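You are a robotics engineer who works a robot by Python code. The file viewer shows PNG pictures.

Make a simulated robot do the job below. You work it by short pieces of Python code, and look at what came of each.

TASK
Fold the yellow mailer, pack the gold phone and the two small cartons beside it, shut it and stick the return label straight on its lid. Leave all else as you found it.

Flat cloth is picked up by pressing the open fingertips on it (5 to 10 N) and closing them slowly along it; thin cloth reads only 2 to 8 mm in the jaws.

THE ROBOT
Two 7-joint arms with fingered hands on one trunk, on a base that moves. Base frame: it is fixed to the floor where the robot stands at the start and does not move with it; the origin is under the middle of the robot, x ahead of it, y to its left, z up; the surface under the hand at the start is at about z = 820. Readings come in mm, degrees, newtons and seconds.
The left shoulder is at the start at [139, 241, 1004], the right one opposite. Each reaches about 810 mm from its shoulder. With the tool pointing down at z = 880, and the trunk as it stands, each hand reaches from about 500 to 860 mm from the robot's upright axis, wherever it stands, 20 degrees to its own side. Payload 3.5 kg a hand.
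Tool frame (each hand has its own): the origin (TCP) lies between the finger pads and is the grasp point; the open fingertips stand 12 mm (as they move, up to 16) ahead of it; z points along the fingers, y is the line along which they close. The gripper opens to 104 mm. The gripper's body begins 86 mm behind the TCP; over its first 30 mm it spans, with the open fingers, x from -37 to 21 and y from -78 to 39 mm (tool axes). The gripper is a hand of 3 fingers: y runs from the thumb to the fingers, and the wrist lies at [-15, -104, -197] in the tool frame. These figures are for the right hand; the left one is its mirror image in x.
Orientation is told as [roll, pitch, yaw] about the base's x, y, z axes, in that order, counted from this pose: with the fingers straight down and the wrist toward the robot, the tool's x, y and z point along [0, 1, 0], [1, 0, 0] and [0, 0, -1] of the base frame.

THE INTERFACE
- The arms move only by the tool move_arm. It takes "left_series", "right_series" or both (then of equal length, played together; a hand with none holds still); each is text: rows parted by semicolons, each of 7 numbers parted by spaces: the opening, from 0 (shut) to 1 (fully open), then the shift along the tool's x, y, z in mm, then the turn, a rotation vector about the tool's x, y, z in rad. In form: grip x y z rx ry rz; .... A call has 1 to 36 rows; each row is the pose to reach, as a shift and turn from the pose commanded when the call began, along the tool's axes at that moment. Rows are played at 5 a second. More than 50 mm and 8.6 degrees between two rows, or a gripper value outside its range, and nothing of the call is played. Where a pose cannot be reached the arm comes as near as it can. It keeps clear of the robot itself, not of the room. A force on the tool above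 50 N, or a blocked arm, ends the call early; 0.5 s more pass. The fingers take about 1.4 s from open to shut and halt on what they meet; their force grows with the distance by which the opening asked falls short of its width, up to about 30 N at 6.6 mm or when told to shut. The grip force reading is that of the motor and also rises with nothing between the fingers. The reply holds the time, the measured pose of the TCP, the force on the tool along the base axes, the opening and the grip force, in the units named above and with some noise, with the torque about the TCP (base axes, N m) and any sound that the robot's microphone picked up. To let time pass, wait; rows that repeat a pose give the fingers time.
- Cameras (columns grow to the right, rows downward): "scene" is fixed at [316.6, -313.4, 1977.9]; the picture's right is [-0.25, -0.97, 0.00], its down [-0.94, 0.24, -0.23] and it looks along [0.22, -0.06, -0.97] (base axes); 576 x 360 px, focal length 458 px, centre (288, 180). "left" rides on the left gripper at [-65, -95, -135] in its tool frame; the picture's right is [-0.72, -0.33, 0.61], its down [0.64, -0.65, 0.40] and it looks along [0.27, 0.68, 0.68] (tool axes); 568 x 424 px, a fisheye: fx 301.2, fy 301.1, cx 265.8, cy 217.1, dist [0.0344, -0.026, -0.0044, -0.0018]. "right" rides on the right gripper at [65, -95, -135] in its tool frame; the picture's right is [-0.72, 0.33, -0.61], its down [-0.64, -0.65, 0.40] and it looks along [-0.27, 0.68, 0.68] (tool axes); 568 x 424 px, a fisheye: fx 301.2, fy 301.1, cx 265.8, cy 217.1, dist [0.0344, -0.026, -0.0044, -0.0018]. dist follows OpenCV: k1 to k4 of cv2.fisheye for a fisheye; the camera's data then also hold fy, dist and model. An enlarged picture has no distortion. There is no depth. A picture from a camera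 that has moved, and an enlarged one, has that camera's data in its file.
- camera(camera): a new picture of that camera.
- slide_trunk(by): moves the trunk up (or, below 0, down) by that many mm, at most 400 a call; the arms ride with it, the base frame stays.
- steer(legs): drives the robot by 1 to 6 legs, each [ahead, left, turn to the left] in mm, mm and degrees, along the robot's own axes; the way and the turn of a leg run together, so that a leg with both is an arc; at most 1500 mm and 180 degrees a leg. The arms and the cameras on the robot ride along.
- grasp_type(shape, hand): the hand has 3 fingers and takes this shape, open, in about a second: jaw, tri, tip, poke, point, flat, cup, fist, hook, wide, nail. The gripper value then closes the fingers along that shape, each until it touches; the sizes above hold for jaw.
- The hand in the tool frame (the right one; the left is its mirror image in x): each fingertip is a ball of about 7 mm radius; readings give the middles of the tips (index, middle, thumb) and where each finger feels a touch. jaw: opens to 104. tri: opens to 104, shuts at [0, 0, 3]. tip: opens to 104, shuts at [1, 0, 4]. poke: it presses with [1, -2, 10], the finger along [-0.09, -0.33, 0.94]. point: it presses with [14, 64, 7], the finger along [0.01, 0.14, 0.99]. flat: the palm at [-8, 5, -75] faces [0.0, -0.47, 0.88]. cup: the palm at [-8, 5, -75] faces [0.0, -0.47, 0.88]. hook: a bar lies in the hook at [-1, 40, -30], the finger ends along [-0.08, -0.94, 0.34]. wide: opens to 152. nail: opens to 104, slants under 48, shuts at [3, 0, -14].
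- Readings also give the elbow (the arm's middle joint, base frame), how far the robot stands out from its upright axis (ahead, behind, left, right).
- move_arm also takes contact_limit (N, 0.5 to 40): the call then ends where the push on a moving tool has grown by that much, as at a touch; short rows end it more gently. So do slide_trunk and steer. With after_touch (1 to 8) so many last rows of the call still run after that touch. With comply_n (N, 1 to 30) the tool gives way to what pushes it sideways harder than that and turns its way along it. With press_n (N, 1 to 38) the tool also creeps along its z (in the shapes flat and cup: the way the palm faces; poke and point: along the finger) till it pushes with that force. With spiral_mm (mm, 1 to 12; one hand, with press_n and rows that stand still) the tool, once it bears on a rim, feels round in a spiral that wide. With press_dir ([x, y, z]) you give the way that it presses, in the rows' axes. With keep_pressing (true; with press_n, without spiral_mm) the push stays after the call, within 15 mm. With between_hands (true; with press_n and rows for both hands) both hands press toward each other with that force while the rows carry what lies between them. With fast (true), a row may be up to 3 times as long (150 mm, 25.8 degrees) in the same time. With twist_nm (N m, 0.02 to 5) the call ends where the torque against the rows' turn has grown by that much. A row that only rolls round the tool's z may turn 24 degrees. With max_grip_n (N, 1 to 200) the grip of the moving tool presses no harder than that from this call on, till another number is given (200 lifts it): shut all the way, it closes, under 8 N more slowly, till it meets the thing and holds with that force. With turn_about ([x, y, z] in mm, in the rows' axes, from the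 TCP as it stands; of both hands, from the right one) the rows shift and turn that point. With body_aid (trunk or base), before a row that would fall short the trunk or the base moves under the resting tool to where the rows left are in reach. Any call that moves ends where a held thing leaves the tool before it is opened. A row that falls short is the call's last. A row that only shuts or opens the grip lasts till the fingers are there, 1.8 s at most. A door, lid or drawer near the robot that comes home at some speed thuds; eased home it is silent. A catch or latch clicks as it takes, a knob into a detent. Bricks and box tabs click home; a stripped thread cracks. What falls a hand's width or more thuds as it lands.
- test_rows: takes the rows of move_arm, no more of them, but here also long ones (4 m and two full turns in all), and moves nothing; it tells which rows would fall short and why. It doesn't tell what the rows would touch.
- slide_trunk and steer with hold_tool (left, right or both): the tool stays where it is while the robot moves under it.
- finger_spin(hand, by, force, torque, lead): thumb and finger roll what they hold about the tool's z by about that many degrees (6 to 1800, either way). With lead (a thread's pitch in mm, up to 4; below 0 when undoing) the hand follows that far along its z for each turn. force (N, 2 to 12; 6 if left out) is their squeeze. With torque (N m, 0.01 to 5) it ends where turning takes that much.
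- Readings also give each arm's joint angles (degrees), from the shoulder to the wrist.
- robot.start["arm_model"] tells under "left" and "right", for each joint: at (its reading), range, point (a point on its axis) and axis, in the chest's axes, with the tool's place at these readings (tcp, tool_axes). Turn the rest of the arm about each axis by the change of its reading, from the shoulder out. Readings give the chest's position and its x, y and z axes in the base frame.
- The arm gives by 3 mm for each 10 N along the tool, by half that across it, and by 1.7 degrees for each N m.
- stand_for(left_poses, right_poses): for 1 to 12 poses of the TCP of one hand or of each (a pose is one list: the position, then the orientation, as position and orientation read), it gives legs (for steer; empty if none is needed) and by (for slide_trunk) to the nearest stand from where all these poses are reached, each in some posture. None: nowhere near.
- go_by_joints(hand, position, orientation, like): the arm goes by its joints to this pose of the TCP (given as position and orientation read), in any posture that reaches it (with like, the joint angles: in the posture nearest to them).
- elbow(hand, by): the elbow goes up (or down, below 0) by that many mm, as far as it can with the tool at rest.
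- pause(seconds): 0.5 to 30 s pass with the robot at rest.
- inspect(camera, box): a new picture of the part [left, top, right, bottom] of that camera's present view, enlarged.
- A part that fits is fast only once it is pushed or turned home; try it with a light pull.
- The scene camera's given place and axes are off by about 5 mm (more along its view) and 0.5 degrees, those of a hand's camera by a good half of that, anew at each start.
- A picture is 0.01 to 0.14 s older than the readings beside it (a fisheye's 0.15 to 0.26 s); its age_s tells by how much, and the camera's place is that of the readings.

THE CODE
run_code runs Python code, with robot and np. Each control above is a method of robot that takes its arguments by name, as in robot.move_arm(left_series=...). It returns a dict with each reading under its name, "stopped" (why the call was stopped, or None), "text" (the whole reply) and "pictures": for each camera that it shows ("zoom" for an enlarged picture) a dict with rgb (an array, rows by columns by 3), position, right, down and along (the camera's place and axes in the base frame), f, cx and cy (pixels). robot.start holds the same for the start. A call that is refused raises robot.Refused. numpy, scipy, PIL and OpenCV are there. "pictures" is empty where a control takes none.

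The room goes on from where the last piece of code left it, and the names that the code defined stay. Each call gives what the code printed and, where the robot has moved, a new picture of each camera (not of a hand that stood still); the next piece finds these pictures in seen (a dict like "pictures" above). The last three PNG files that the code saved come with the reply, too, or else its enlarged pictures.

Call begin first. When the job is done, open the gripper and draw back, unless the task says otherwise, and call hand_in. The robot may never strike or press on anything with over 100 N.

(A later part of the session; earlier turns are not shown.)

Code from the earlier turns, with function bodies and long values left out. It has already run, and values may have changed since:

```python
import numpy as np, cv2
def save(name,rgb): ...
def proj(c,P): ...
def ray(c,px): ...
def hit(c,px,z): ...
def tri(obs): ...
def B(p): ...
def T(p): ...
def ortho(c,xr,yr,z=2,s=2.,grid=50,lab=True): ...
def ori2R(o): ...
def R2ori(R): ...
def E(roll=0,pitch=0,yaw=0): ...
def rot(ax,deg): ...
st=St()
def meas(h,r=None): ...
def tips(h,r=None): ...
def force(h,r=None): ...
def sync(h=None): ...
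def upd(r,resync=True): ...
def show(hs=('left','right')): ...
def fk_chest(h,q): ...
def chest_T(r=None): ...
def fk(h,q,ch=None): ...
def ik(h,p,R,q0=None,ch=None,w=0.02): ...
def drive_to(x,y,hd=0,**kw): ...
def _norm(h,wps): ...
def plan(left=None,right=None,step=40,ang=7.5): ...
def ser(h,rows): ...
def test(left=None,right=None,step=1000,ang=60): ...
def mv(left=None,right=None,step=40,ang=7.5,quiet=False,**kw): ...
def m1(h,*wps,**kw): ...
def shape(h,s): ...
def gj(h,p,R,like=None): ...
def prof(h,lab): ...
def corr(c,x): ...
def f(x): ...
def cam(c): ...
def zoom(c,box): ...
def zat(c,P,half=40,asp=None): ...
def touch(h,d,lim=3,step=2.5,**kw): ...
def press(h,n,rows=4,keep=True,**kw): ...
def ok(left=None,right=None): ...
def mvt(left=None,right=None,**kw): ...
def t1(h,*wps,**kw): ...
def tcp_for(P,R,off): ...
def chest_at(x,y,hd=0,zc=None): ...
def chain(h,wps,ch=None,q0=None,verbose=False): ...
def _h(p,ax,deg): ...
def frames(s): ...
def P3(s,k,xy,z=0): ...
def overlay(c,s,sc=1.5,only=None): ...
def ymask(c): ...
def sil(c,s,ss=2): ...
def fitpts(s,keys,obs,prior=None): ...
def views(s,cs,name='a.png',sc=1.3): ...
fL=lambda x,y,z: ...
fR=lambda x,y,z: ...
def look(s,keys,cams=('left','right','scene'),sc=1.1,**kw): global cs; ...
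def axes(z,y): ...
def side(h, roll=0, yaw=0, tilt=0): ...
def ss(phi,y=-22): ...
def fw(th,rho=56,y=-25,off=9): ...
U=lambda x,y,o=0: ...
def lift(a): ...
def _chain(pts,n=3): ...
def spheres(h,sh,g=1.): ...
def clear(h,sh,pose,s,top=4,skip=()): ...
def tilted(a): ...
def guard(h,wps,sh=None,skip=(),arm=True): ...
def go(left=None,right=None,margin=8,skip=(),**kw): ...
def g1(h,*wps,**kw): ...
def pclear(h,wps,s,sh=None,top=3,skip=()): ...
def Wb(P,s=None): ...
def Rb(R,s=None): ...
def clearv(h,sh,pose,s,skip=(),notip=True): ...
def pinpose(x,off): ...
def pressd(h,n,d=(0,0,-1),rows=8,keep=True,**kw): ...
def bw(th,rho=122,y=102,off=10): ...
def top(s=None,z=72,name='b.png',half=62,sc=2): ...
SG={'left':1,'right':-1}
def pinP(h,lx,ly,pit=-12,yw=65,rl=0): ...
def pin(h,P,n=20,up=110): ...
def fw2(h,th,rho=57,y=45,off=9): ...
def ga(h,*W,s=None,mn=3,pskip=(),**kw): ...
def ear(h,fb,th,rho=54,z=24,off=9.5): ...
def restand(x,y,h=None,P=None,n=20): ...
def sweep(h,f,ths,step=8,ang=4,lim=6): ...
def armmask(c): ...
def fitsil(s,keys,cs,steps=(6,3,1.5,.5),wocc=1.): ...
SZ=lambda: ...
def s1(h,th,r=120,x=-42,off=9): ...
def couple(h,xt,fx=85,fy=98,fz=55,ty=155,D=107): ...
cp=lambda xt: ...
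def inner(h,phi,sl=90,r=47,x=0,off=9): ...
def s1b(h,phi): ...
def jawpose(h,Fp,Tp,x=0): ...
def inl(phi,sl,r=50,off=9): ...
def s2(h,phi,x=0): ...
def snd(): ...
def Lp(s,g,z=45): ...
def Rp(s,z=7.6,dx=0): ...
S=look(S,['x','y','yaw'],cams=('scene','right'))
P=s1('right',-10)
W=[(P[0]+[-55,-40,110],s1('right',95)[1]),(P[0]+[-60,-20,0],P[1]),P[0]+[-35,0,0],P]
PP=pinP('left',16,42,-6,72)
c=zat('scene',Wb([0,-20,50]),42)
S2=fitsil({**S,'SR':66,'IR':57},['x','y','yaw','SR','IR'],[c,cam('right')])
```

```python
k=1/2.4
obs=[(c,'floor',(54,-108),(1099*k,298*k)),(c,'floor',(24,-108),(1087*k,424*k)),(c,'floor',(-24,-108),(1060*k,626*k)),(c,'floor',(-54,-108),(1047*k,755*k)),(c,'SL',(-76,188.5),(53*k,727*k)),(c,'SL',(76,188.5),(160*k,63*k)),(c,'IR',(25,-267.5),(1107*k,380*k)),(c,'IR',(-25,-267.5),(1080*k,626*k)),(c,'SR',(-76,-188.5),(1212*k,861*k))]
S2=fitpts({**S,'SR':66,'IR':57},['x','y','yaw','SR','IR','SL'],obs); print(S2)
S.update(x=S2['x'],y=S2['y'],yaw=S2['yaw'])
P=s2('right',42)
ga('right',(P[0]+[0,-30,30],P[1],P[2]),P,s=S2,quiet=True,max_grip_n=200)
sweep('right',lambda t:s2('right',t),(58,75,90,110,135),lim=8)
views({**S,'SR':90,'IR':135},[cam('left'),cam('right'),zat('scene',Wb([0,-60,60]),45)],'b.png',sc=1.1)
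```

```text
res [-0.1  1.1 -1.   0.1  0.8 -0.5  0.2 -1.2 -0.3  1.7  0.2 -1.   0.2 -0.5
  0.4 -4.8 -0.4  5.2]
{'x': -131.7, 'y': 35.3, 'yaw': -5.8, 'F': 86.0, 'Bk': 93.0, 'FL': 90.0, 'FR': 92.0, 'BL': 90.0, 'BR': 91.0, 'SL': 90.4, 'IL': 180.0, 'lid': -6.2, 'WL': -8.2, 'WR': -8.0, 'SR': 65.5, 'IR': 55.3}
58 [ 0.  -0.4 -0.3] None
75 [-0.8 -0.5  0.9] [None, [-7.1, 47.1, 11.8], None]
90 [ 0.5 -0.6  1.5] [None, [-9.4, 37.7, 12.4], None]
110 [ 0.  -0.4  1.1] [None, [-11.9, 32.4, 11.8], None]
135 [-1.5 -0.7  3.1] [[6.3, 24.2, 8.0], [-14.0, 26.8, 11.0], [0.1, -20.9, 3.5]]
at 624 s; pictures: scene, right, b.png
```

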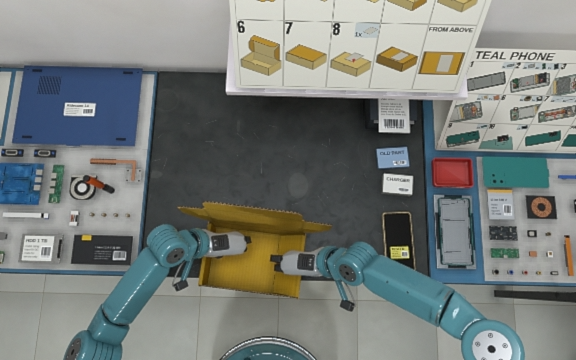

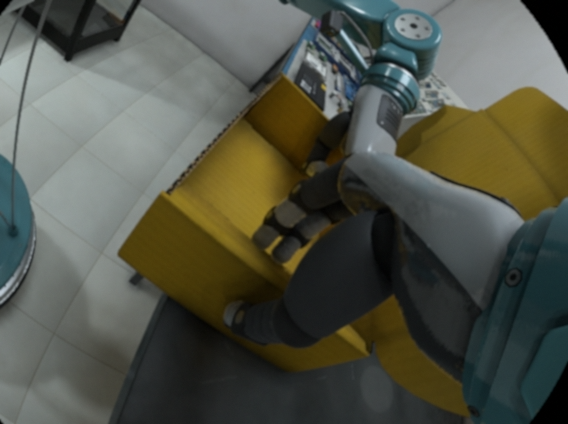

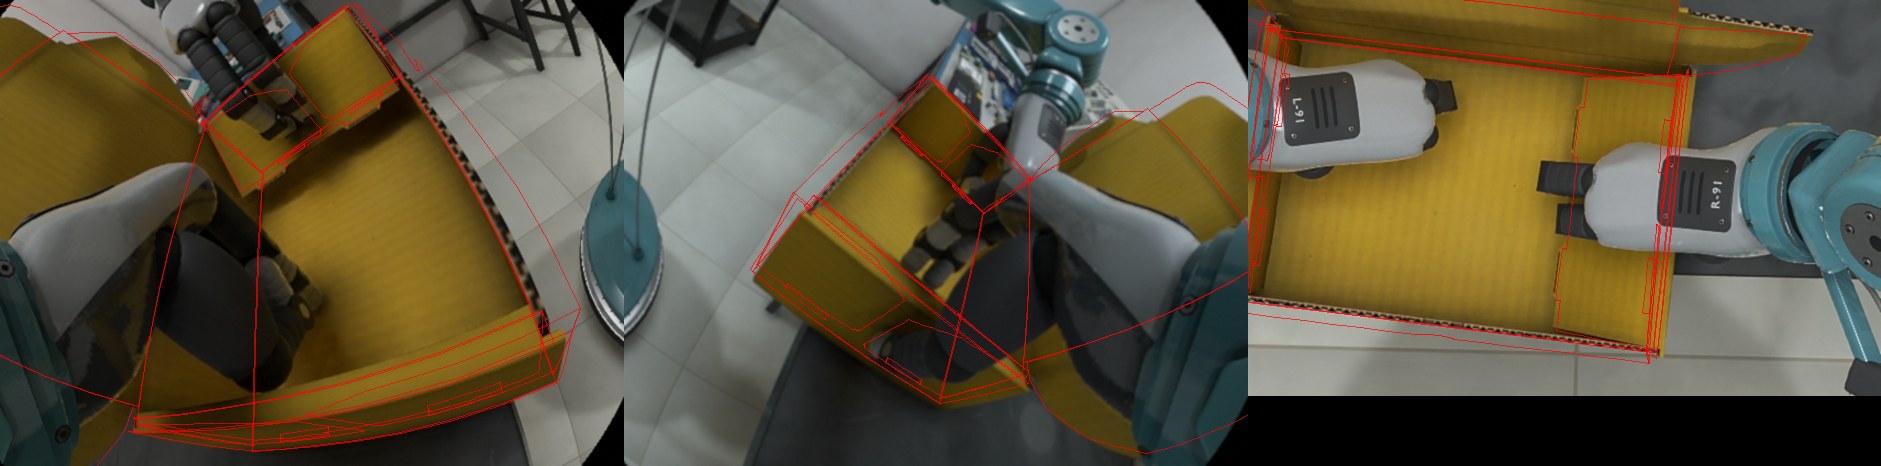

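```python
S['F']=90
for ph in (150,160):
    m1('right',s2('right',ph),None,step=6,ang=3,quiet=True); r=st.last
    print(ph,force('right').round(1),r['right_opening'],r['right_finger_force'],snd())
m1('right',(Wb([0,-109,22]),Rb(E(0,3,90)),0.25),None,step=5,quiet=True); print(force('right'),tips('right').round(1),st.last['right_finger_force'])
m1('right',(Wb([0,-112,22]),None,0.),None,None,None); print(snd(),st.last['right_fingertips'])
a=zat('left',Wb([-20,-100,20]),55); b=zat('scene',Wb([-10,-100,30]),22)
views(None,[a,b],'a.png',sc=1.4)
```

```text
150 [-0.4 -1.9  2.9] 28.5 5.5 []
160 [0.3 2.2 6.2] 23.5 3.5 []
right p [-143.7  -69.3   33.6] ori [-0.1  3.3 83.9] F [0.2 3.4 0.4] open 26.2 gf 0.0 jaw q [ 110   29 -128   98  122  -27  -40] elb [-272. -359.  388.]
  >> stopped in row 3 (right hand): the held thing left the tool; the commanded pose is now the measured one ['left_touch: [[-4.8, 3.0, 10.8], -, -]', 'right_touch: [[5.7, 16.0, 5.4], [-11.1, 15.6, 7.1], -]', 'stopped in row 3 (right hand): the held thing left the tool; the commanded pose is now the measured one']
[0.2166194  3.37684409 0.4       ] [[-146.9  -48.1   28.9]
 [-130.8  -49.    28.2]
 [-146.2  -89.8   32.2]] 0.0
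right p [-143.9  -75.8   23.8] ori [-0.1  3.  83.6] F [-1.3 -2.5  6.2] open 17.2 gf 29.8 jaw q [ 108   30 -128   97  121  -27  -42] elb [-271. -366.  378.]
  >> None ['left_touch: [[-4.5, 3.8, 11.4], -, -]', 'right_touch: [[5.2, 7.4, 2.1], [-10.9, 8.1, 2.4], [0.1, -1.0, -0.3]]']
[] [[4.2, 11.6, 2.3], [-11.5, 12.4, 1.6], [0.0, -5.9, 0.1]]
at 629 s; pictures: scene, right, a.png
```

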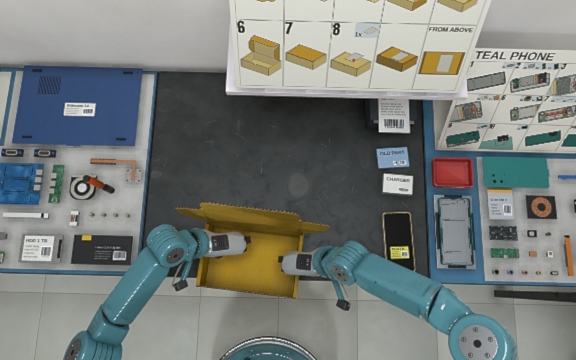

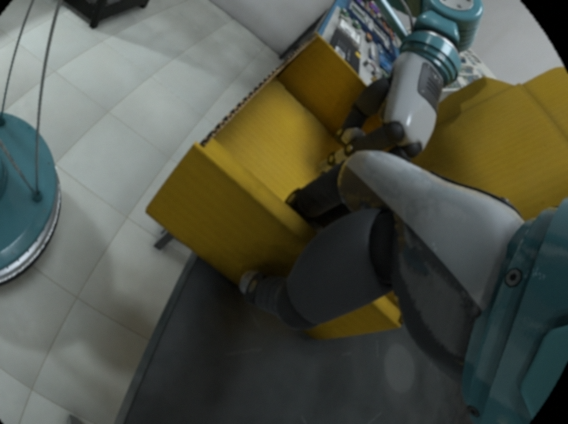

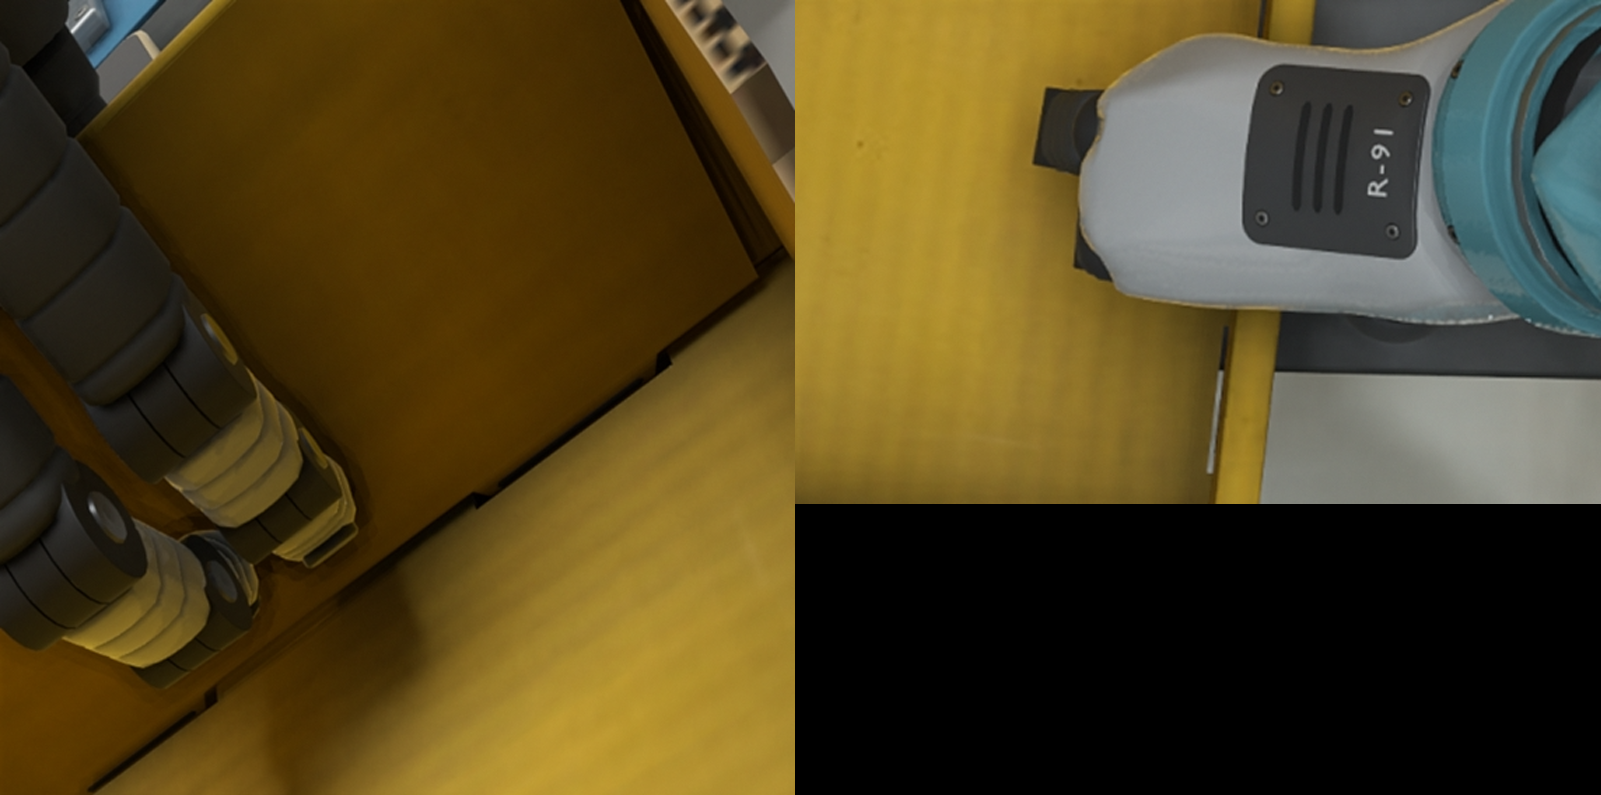

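```python
m1('right',(meas('right')[0],None,0.35),None,None,quiet=True); print(snd())
p=st.cmd['right'][0]
g1('right',p+[0,0,85],([-150,-200,190],E(0,0,45)),quiet=True); print(snd())
S.update(SR=90,IR=180,FR=90,BR=90)
a=zat('left',Wb([-20,-100,20]),65)
sync('left'); p=st.cmd['left'][0]
g1('left',p+[0,0,40],p+[-15,0,120],([-170,230,190],E(0,0,-45)),quiet=True)
S=look(S,['x','y','yaw','Bk','lid'])
b=zat('scene',Wb([0,0,40]),45); views(None,[a,b],'b.png',sc=1.6)
```

```text
['heard: click, click']
[]
{'x': -128.7, 'y': 36.8, 'yaw': -5.5, 'F': 90.0, 'Bk': 93.0, 'FL': 90.0, 'FR': 90.0, 'BL': 90.0, 'BR': 90.0, 'SL': 90.0, 'SR': 90.0, 'IL': 180.0, 'IR': 180.0, 'lid': -6.2, 'WL': -8.2, 'WR': -8.0}
at 635 s; pictures: scene, right, left, a.png, b.png
```

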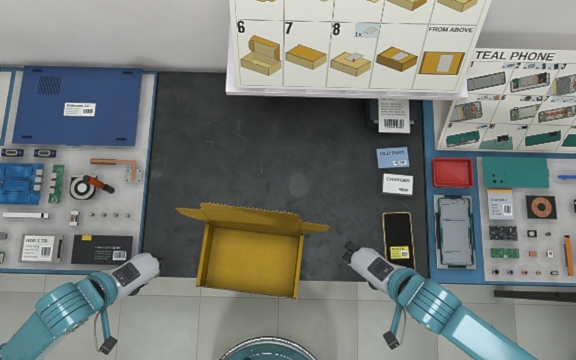

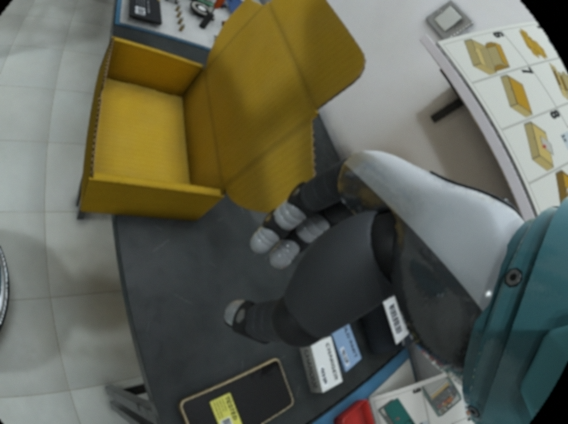

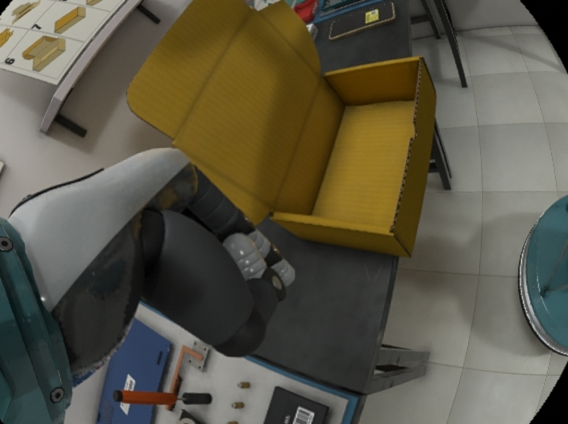

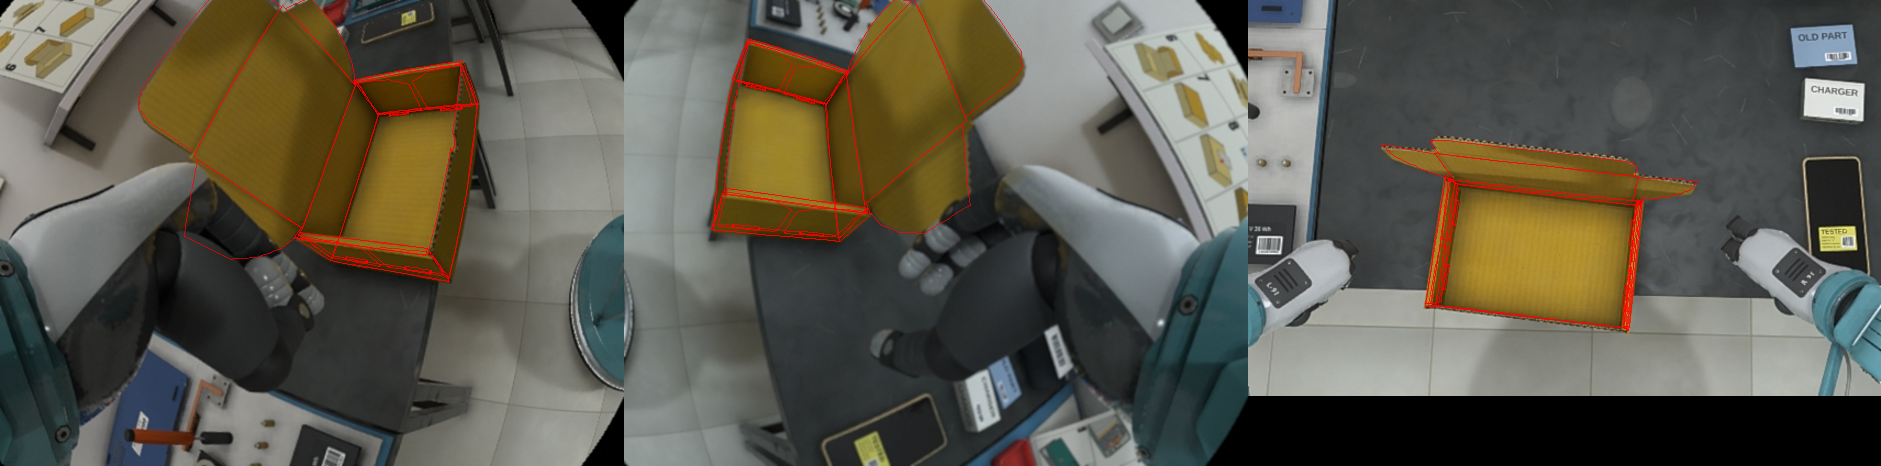

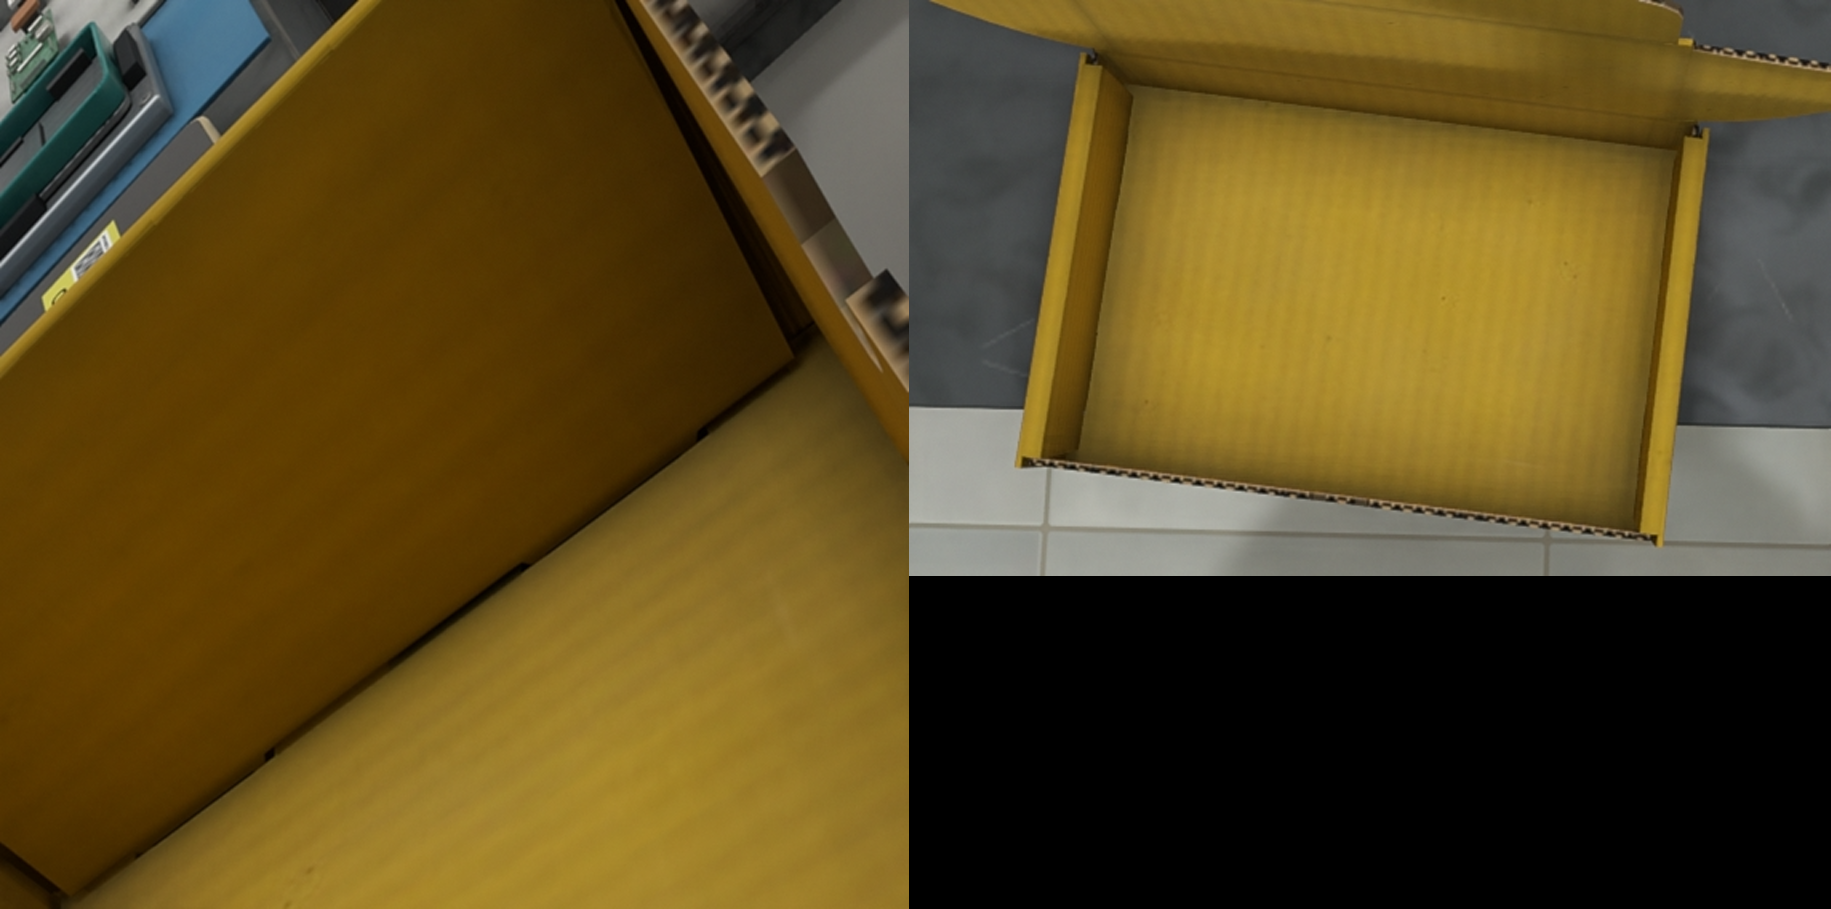

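```python
shape('left','jaw')
def Wp(h,s,g,z=48): return (Wb([-5,SG[h]*113.5,z],s),Rb(E(0,0,-SG[h]*90),s),g)
go(left=[Wp('left',S,0.35,125),Wp('left',S,0.35),None],right=[Wp('right',S,0.35,125),Wp('right',S,0.35),None],quiet=True)
mv(left=[(None,None,0.),None],right=[(None,None,0.),None],max_grip_n=8,quiet=True)
St=dict(x=-62,y=5,yaw=0)
mvt(left=[Wp('left',St,0.),None],right=[Wp('right',St,0.),None],step=8)
mv(left=[(None,None,0.35),None],right=[(None,None,0.35),None],quiet=True)
go(left=[st.cmd['left'][0]+[0,0,80],([-150,260,200],E(0,0,-50))],right=[st.cmd['right'][0]+[0,0,80],([-70,-380,130],E(0,0,20),1.)],quiet=True)
S=look({**S,**St},['x','y','yaw','Bk','lid'],cams=('left','scene'))
r1=cam('right'); save('b.png',ortho(zoom('scene',[350,90,460,290]),(-190,330),(-420,-240),z=8,s=2.4,grid=20))
```

```text
!! off left 7.0 0.7
left p [-121.9  150.7   41.1] ori [ -0.5   0.4 -95.3] F [ 0.5  0.1 -0.8] open 38.6 gf 0.1 jaw q [ 54  30 -39  88  81 -89 -57] elb [-332.  386.  175.]
right p [-144.1  -76.9   48.2] ori [ 0.2  0.1 84.5] F [-0.2  0.4 -0.8] open 36.5 gf 0.0 jaw q [ 102   37 -114   99  113  -36  -38] elb [-284. -394.  350.]
left p [-68.9 119.7  48.6] ori [ -0.1   0.1 -89.9] F [ 0.4  1.1 -1.6] open 8.1 gf 8.0 jaw q [ 61  22 -41  74  77 -86 -56] elb [-302.  342.  189.]
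right p [ -68.4 -106.5   48.8] ori [ 0.1 -0.3 89.8] F [-0.3 -0.5  0.2] open 7.2 gf 7.9 jaw q [  95   32 -103   73  126  -53  -65] elb [-273. -367.  320.]
  >> None ['left_touch: [[-7.3, 6.7, 2.8], [11.5, 7.2, 2.6], [-0.4, -2.2, 3.4]]', 'right_touch: [[5.7, 2.3, 2.5], [-10.7, 4.1, 4.0], [0.9, -5.7, 2.0]]']
{'x': -65.5, 'y': 1.5, 'yaw': 0.2, 'F': 90.0, 'Bk': 93.0, 'FL': 90.0, 'FR': 90.0, 'BL': 90.0, 'BR': 90.0, 'SL': 90.0, 'SR': 90.0, 'IL': 180.0, 'IR': 180.0, 'lid': -6.2, 'WL': -8.2, 'WR': -8.0}
at 650 s; pictures: scene, right, left, a.png, b.png
```

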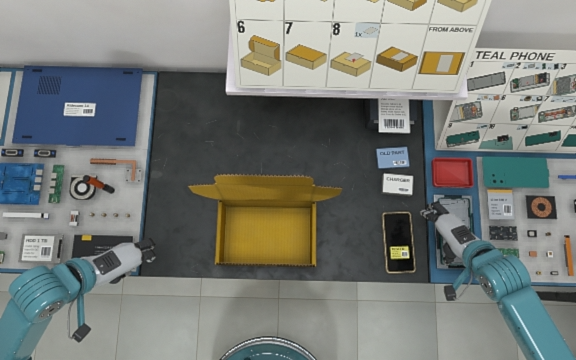

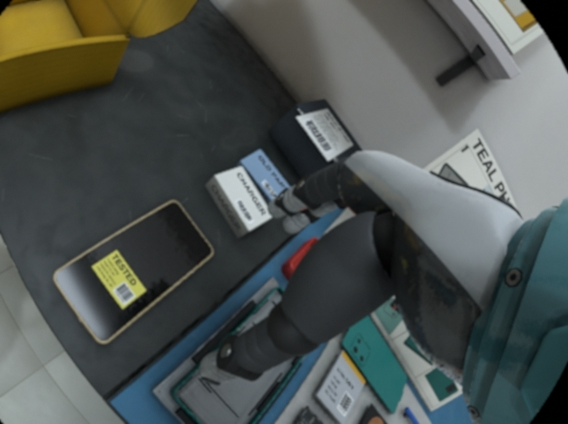

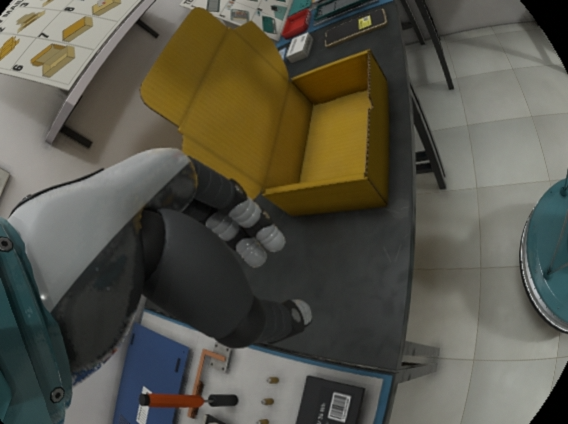

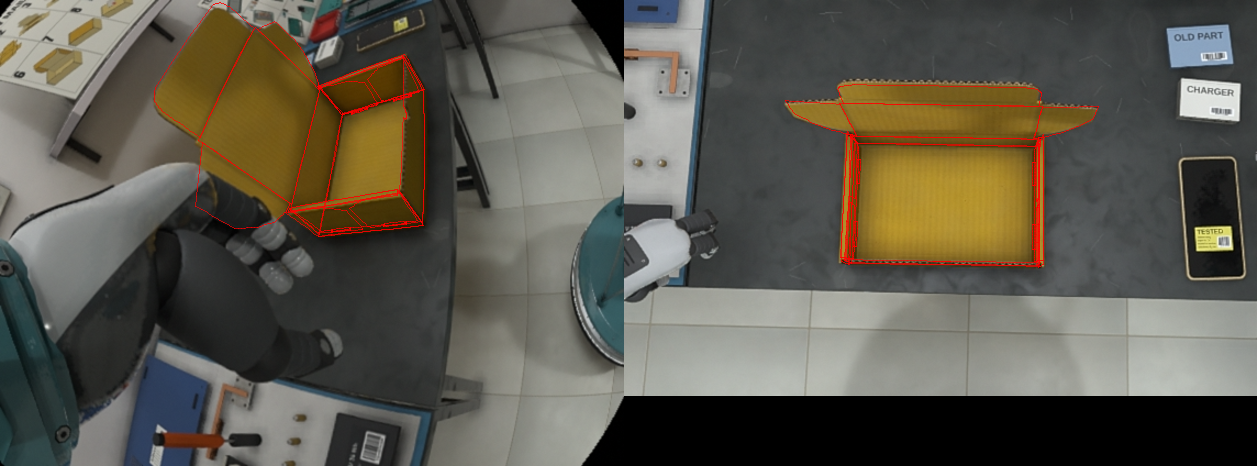

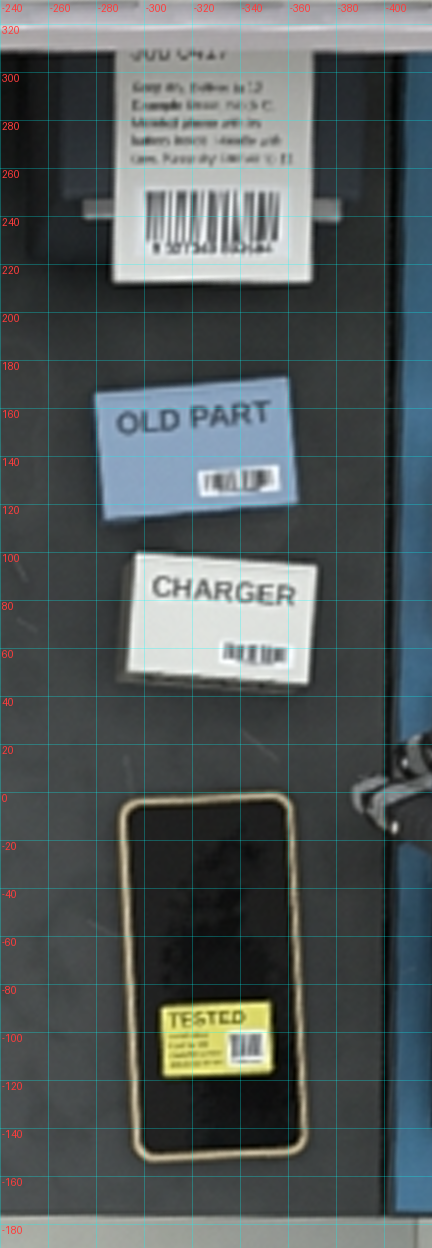

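```python
a=zoom('right',[40,180,230,360]); b=zoom('right',[190,130,310,250]); s_=zoom('scene',[355,135,440,205]); s2_=zoom('scene',[355,200,450,280])
views(None,[a,b],'a.png',sc=1.5); views(None,[s_,s2_],'b.png',sc=1.5)
```

```text
at 650 s; pictures: a.png, b.png
```

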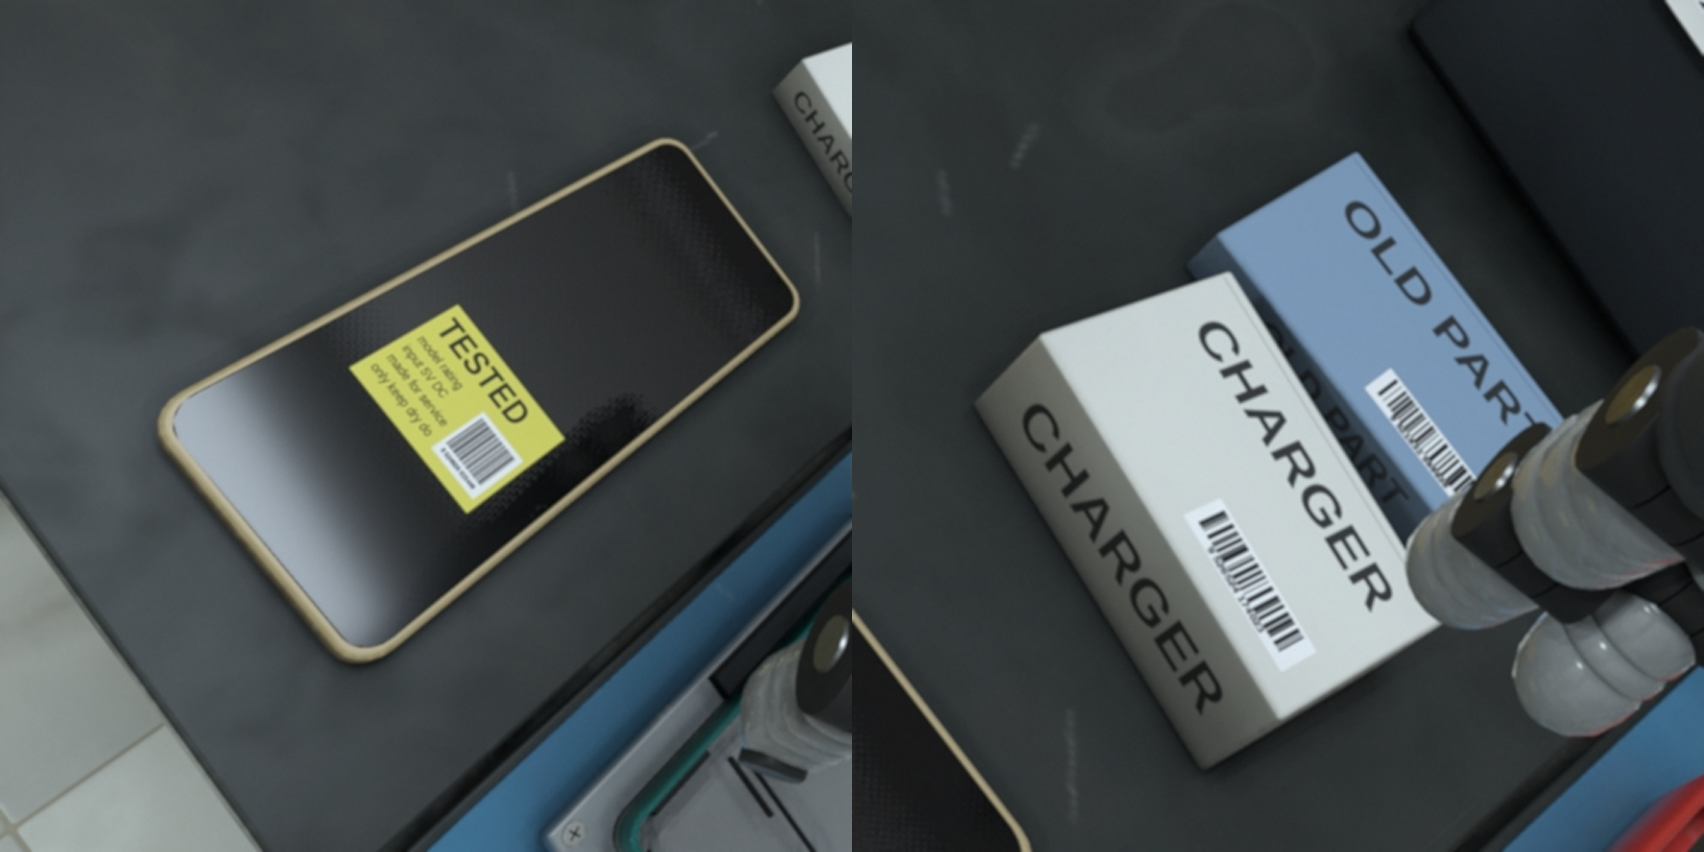

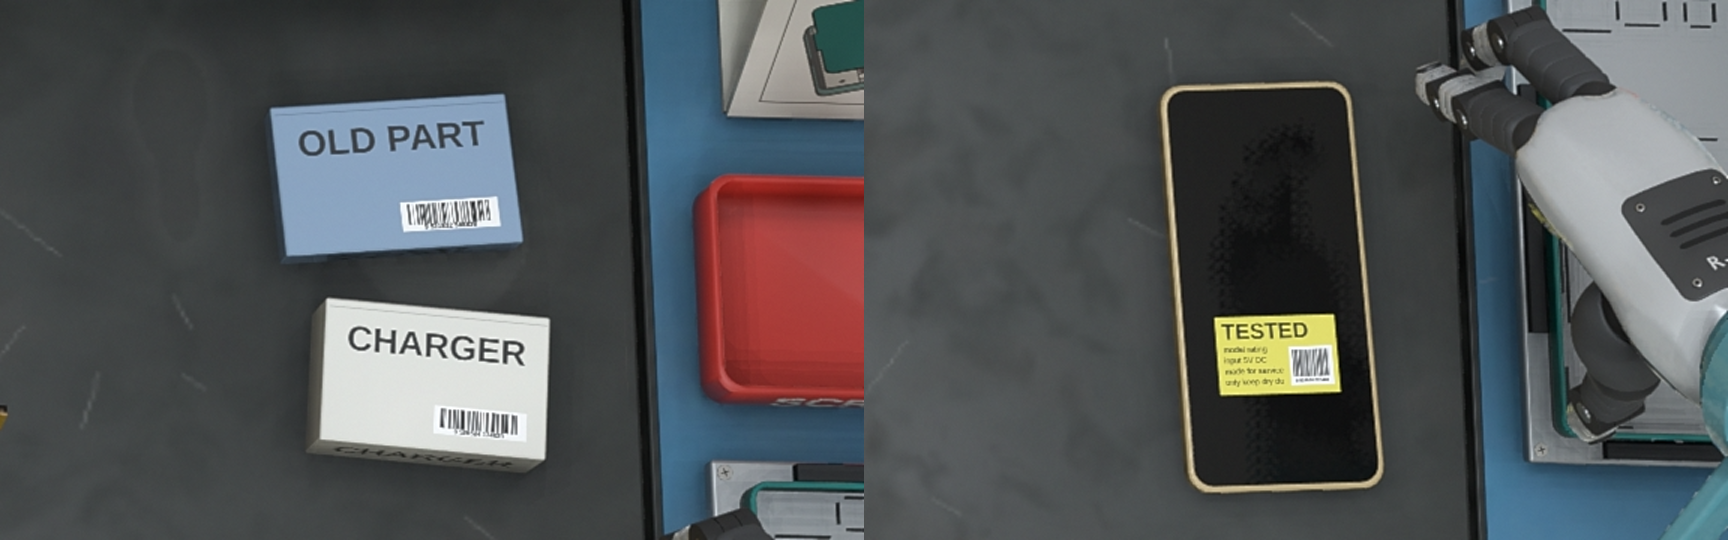

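```python
k=1/1.5
A=lambda x,y:(a,(x*k,y*k)); Bb=lambda x,y:(b,((x-852)*k,y*k)); Sa=lambda x,y:(s_,(x*k,y*k)); Sb=lambda x,y:(s2_,((x-864)*k,y*k))
for n,o in dict(lab1=[A(459,305),Sb(1214,317)],lab2=[A(565,437),Sb(1335,314)],lab3=[A(467,513),Sb(1341,391)],lab4=[A(349,367),Sb(1220,395)],
  ch_fl=[Bb(1042,334),Sa(320,439)],ch_bl=[Bb(1229,271),Sa(327,298)],ch_fr=[Bb(1279,720),Sa(546,459)],ch_flb=[Bb(975,404),Sa(306,452)],op_fl=[Bb(1219,234),Sa(287,257)],op_bl=[Bb(1357,152),Sa(271,108)]).items():
    P,e=tri(o); print(n,T(P).round(1),np.round(e,1))
def vh(c,top,bot):
    Pb=T(hit(c,bot,820)); zs=np.arange(0,60,.25); u=proj(c,B(np.c_[np.tile(Pb[:2],(len(zs),1)),zs])); return Pb.round(1),zs[np.linalg.norm(u-top,axis=1).argmin()]
print(vh(b,Bb(1042,334)[1],Bb(975,404)[1]),vh(b,Bb(1279,720)[1],Bb(1205,768)[1]),vh(b,Bb(1219,234)[1],Bb(1187,264)[1]))
for n,z,pts in (('ch',30,[(320,439),(327,298),(550,317),(546,459)]),('op',15,[(287,257),(271,108),(505,94),(523,242)])):
    print(n,[T(hit(s_,Sa(*p)[1],820+z)).round(1)[:2].tolist() for p in pts])
print([T(hit(s2_,Sb(*p)[1],825)).round(1)[:2].tolist() for p in [(1161,110),(1186,465),(1353,110),(1383,465),(1255,83),(1290,491)]])
```

```text
lab1 [ -88.6 -306.8   13. ] [1.6 1.6]
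lab2 [ -87.8 -349.7   19.6] [1. 1.]
lab3 [-115.1 -351.3   18.3] [1.5 1.5]
lab4 [-116.6 -308.    12.9] [1.9 1.9]
ch_fl [  47.  -288.6   27.1] [0. 0.]
ch_bl [  94.6 -291.9   26.3] [0.7 0.7]
ch_fr [  41.3 -361.5   28.1] [0.9 0.9]
ch_flb [  47.4 -288.8    3.9] [0.1 0.1]
op_fl [ 111.6 -281.6   14.6] [0.6 0.6]
op_bl [ 163.7 -277.2   13.5] [1.3 1.3]
(array([  50.7, -287.8,    0. ]), np.float64(23.5)) (array([  46.6, -360.8,    0. ]), np.float64(21.75)) (array([ 115.2, -280. ,    0. ]), np.float64(11.0))
ch [[46.4, -287.9], [94.0, -291.7], [89.1, -365.3], [41.2, -361.8]]
op [[111.8, -282.0], [163.9, -278.1], [170.6, -357.9], [118.7, -361.7]]
[[-11.8, -290.3], [-143.4, -295.6], [-10.4, -363.1], [-142.1, -368.3], [-0.8, -326.3], [-152.1, -333.6]]
at 650 s; pictures: none, as the robot has not moved
```

```python
def settle(h,P,R=None,n=2,tol=1.0):
    P=np.array(P,float); R=st.cmd[h][1] if R is None else R
    m1(h,(P,R),None,quiet=True)
    for i in range(n):
        e=P-meas(h)[0]
        if np.linalg.norm(e)<tol: break
        m1(h,None,None,quiet=True); e=P-meas(h)[0]
        if np.linalg.norm(e)<tol: break
        m1(h,st.cmd[h][0]+e*0.8,None,quiet=True)
    return (meas(h)[0]-P).round(1)
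drive_to(-590,-100,hold_tool='both')
PH=np.array([-76.5,-329.3,0]); Rph=E(0,0,92.3); Gp=PH+[-1.5,0,0]
g1('right',(Gp+[0,0,110],Rph,0.88),Gp+[0,0,30],quiet=True,max_grip_n=200)
print(settle('right',Gp+[0,0,22])); print(tips('right').round(1))
pressd('right',3,rows=6,keep=False); print(tips('right').round(1))
a=cam('right'); b=zat('left',PH,40); views(None,[a,b],sc=1.4)
```

```text
robot at [-590. -100.    0.] -0.4 None
[-1.   1.   0.1]
[[ -86.8 -276.7   18.1]
 [ -69.8 -274.9   19. ]
 [ -77.6 -381.5   18.5]]
right p [ -79.1 -330.8   16.2] ori [ 0.  -0.3 92.1] F [ 0.3 -0.3  0. ] open 90.8 gf 0.1 jaw q [  91   47 -105   78  129  -55  -80] elb [-298. -547.  315.]
[[ -86.9 -279.1   12.3]
 [ -69.8 -277.3   13.2]
 [ -77.6 -383.9   12.5]]
at 660 s; pictures: scene, right, a.png
```

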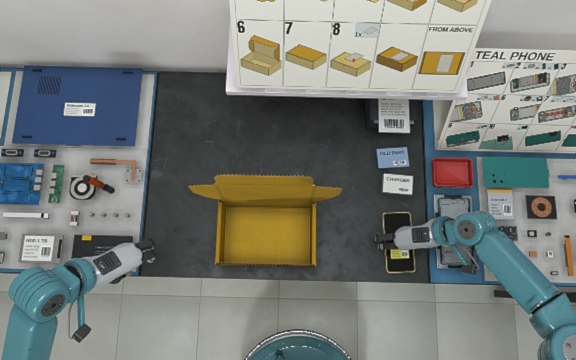

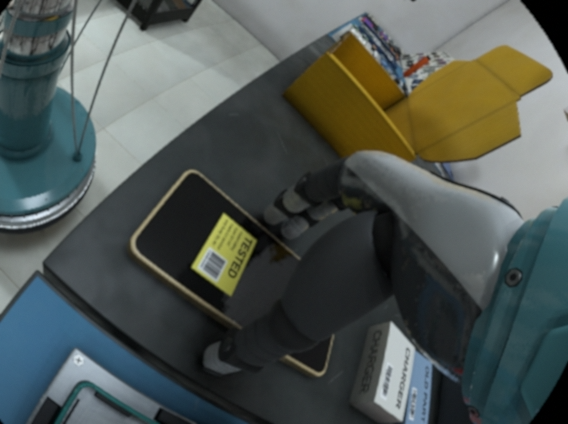

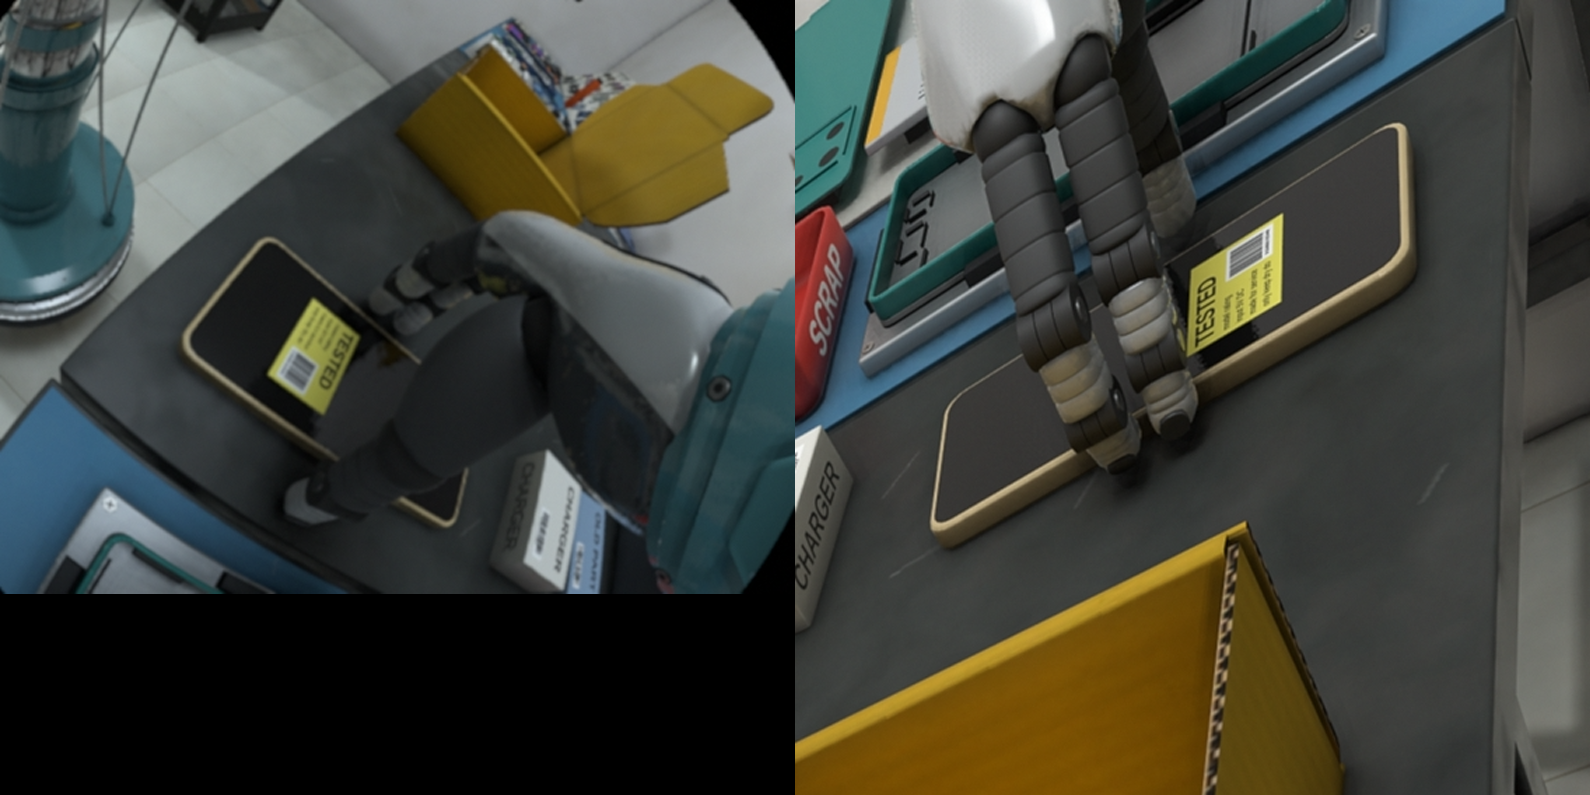

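```python
m1('right',(st.cmd['right'][0]+[1.5,1,-3],None,0.80),None,quiet=True)
m1('right',*[None]*8,press_n=5); print(tips('right').round(1))
m1('right',(None,None,0.6),(None,None,0.),None,None,press_n=4,max_grip_n=20); print(tips('right').round(1))
p=meas('right')[0]; m1('right',p+[0,0,12],None,None,step=4); print(st.last.get('right_mean force'))
a=cam('right'); b=zat('left',PH,35); views(None,[a,b],sc=1.4)
```

```text
right p [ -76.4 -327.8   12.6] ori [-0.3 -0.6 92. ] F [-0.5 -2.3  5.6] open 84.1 gf 0.1 jaw q [  90   47 -105   77  129  -55  -81] elb [-295. -546.  310.]
  >> None ['right_touch: [-, [-8.7, 48.7, 12.1], -]']
[[ -84.  -280.     9.2]
 [ -66.4 -279.3    8.9]
 [ -74.6 -376.2    8.6]]
right p [ -76.1 -328.1   12.8] ori [-0.2 -0.1 92. ] F [ 0.5 -0.4  3.3] open 67.8 gf 20.4 jaw q [  90   46 -105   77  128  -55  -80] elb [-295. -543.  314.]
  >> None ['right_touch: [[6.1, 36.9, 5.2], [-10.8, 36.9, 5.7], [1.7, -37.3, 4.9]]']
[[ -83.3 -287.3    9.2]
 [ -66.2 -286.1    8.7]
 [ -75.1 -367.8   10.3]]
right p [ -76.8 -328.5   24.2] ori [-0.1 -0.1 92. ] F [-0.3  1.  -0.2] open 23.0 gf 0.1 jaw q [  92   47 -104   79  128  -56  -79] elb [-296. -545.  320.]
  >> stopped in row 6 (right hand): the held thing left the tool; the commanded pose is now the measured one ['stopped in row 6 (right hand): the held thing left the tool; the commanded pose is now the measured one']
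[0.09, 0.19, 0.89]
at 666 s; pictures: scene, right, a.png
```

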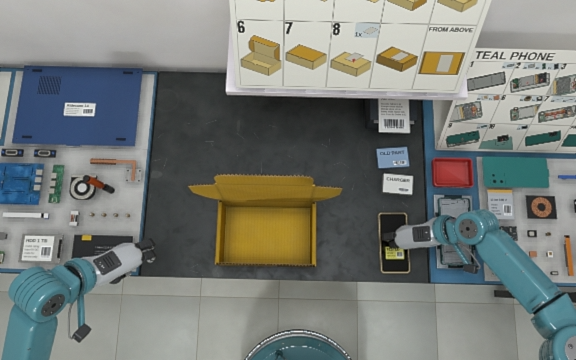

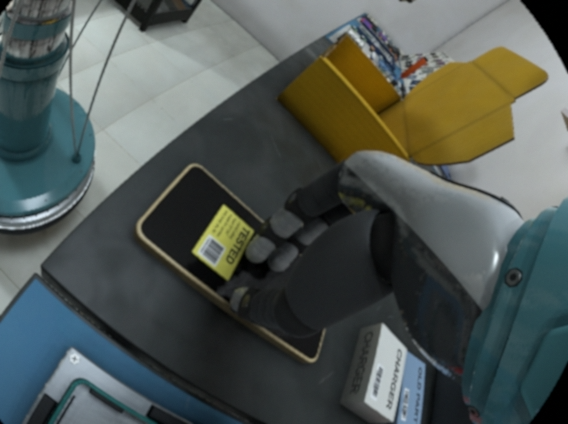

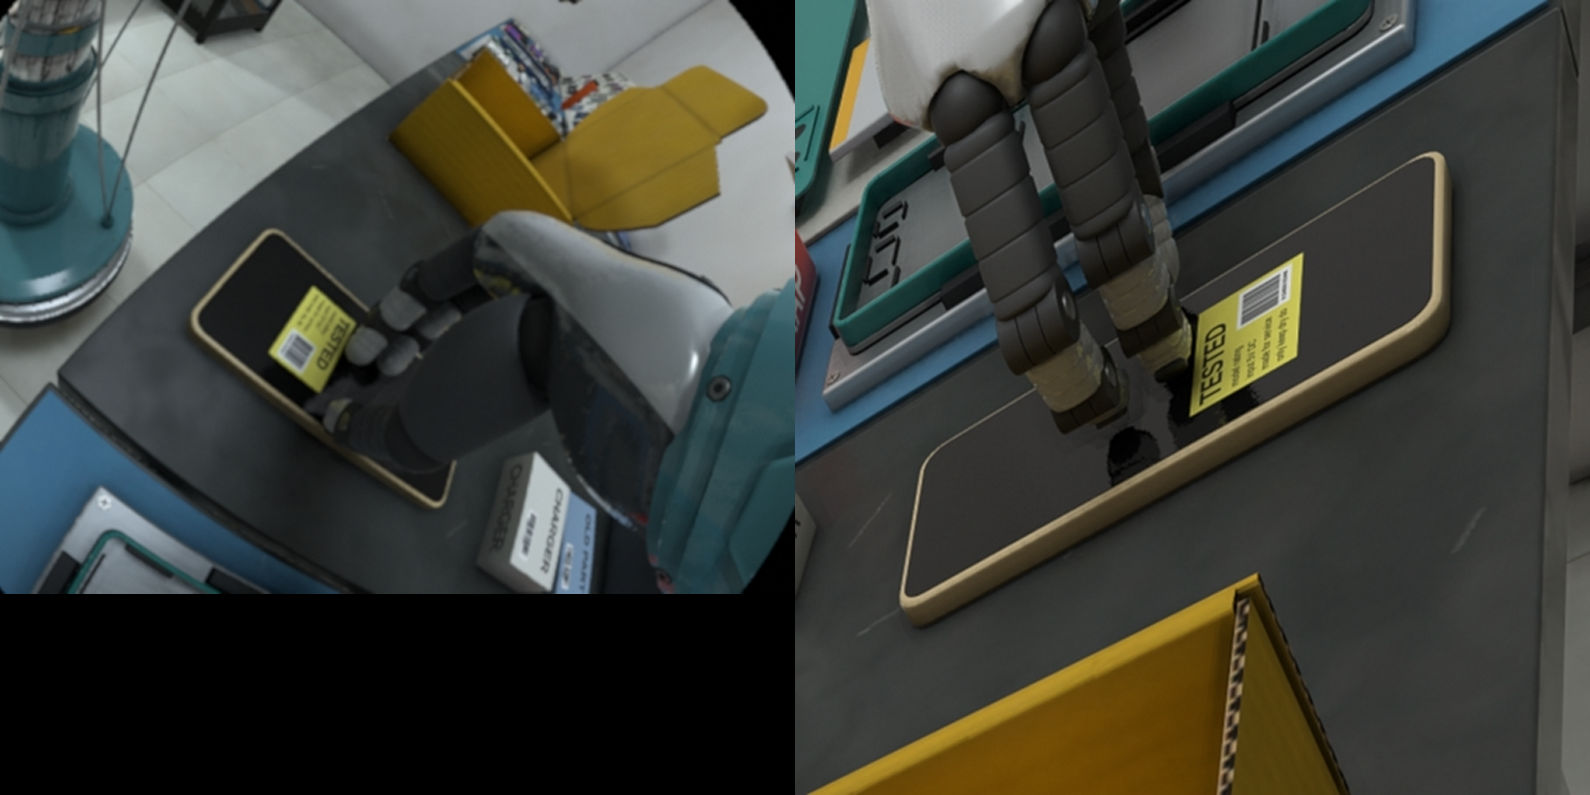

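```python
g1('right',st.cmd['right'][0]+[0,0,40],[-90,-400,120],quiet=True)
shape('right','tip')
def goldfit(c,z):
    h=cv2.cvtColor(c['rgb'],cv2.COLOR_RGB2HSV); m=((h[...,0]>12)&(h[...,0]<27)&(h[...,1]>45)&(h[...,1]<140)&(h[...,2]>120))
    n,lab,stt,_=cv2.connectedComponentsWithStats(m.astype(np.uint8)); i=1+stt[1:,4].argmax(); ys,xs=np.where(lab==i)
    P=np.array([T(hit(c,(x+.5,y+.5),820+z))[:2] for x,y in zip(xs[::3],ys[::3])],np.float32); return cv2.minAreaRect(P)
c=zoom('scene',[350,200,445,280]); print(goldfit(c,6)); save('a.png',ortho(c,(-170,20),(-400,-250),z=6,s=4,grid=20))
```

```text
((-77.9727554321289, -317.22772216796875), (150.1765899658203, 72.13829040527344), 0.9873923063278198)
at 669 s; pictures: scene, right, a.png
```

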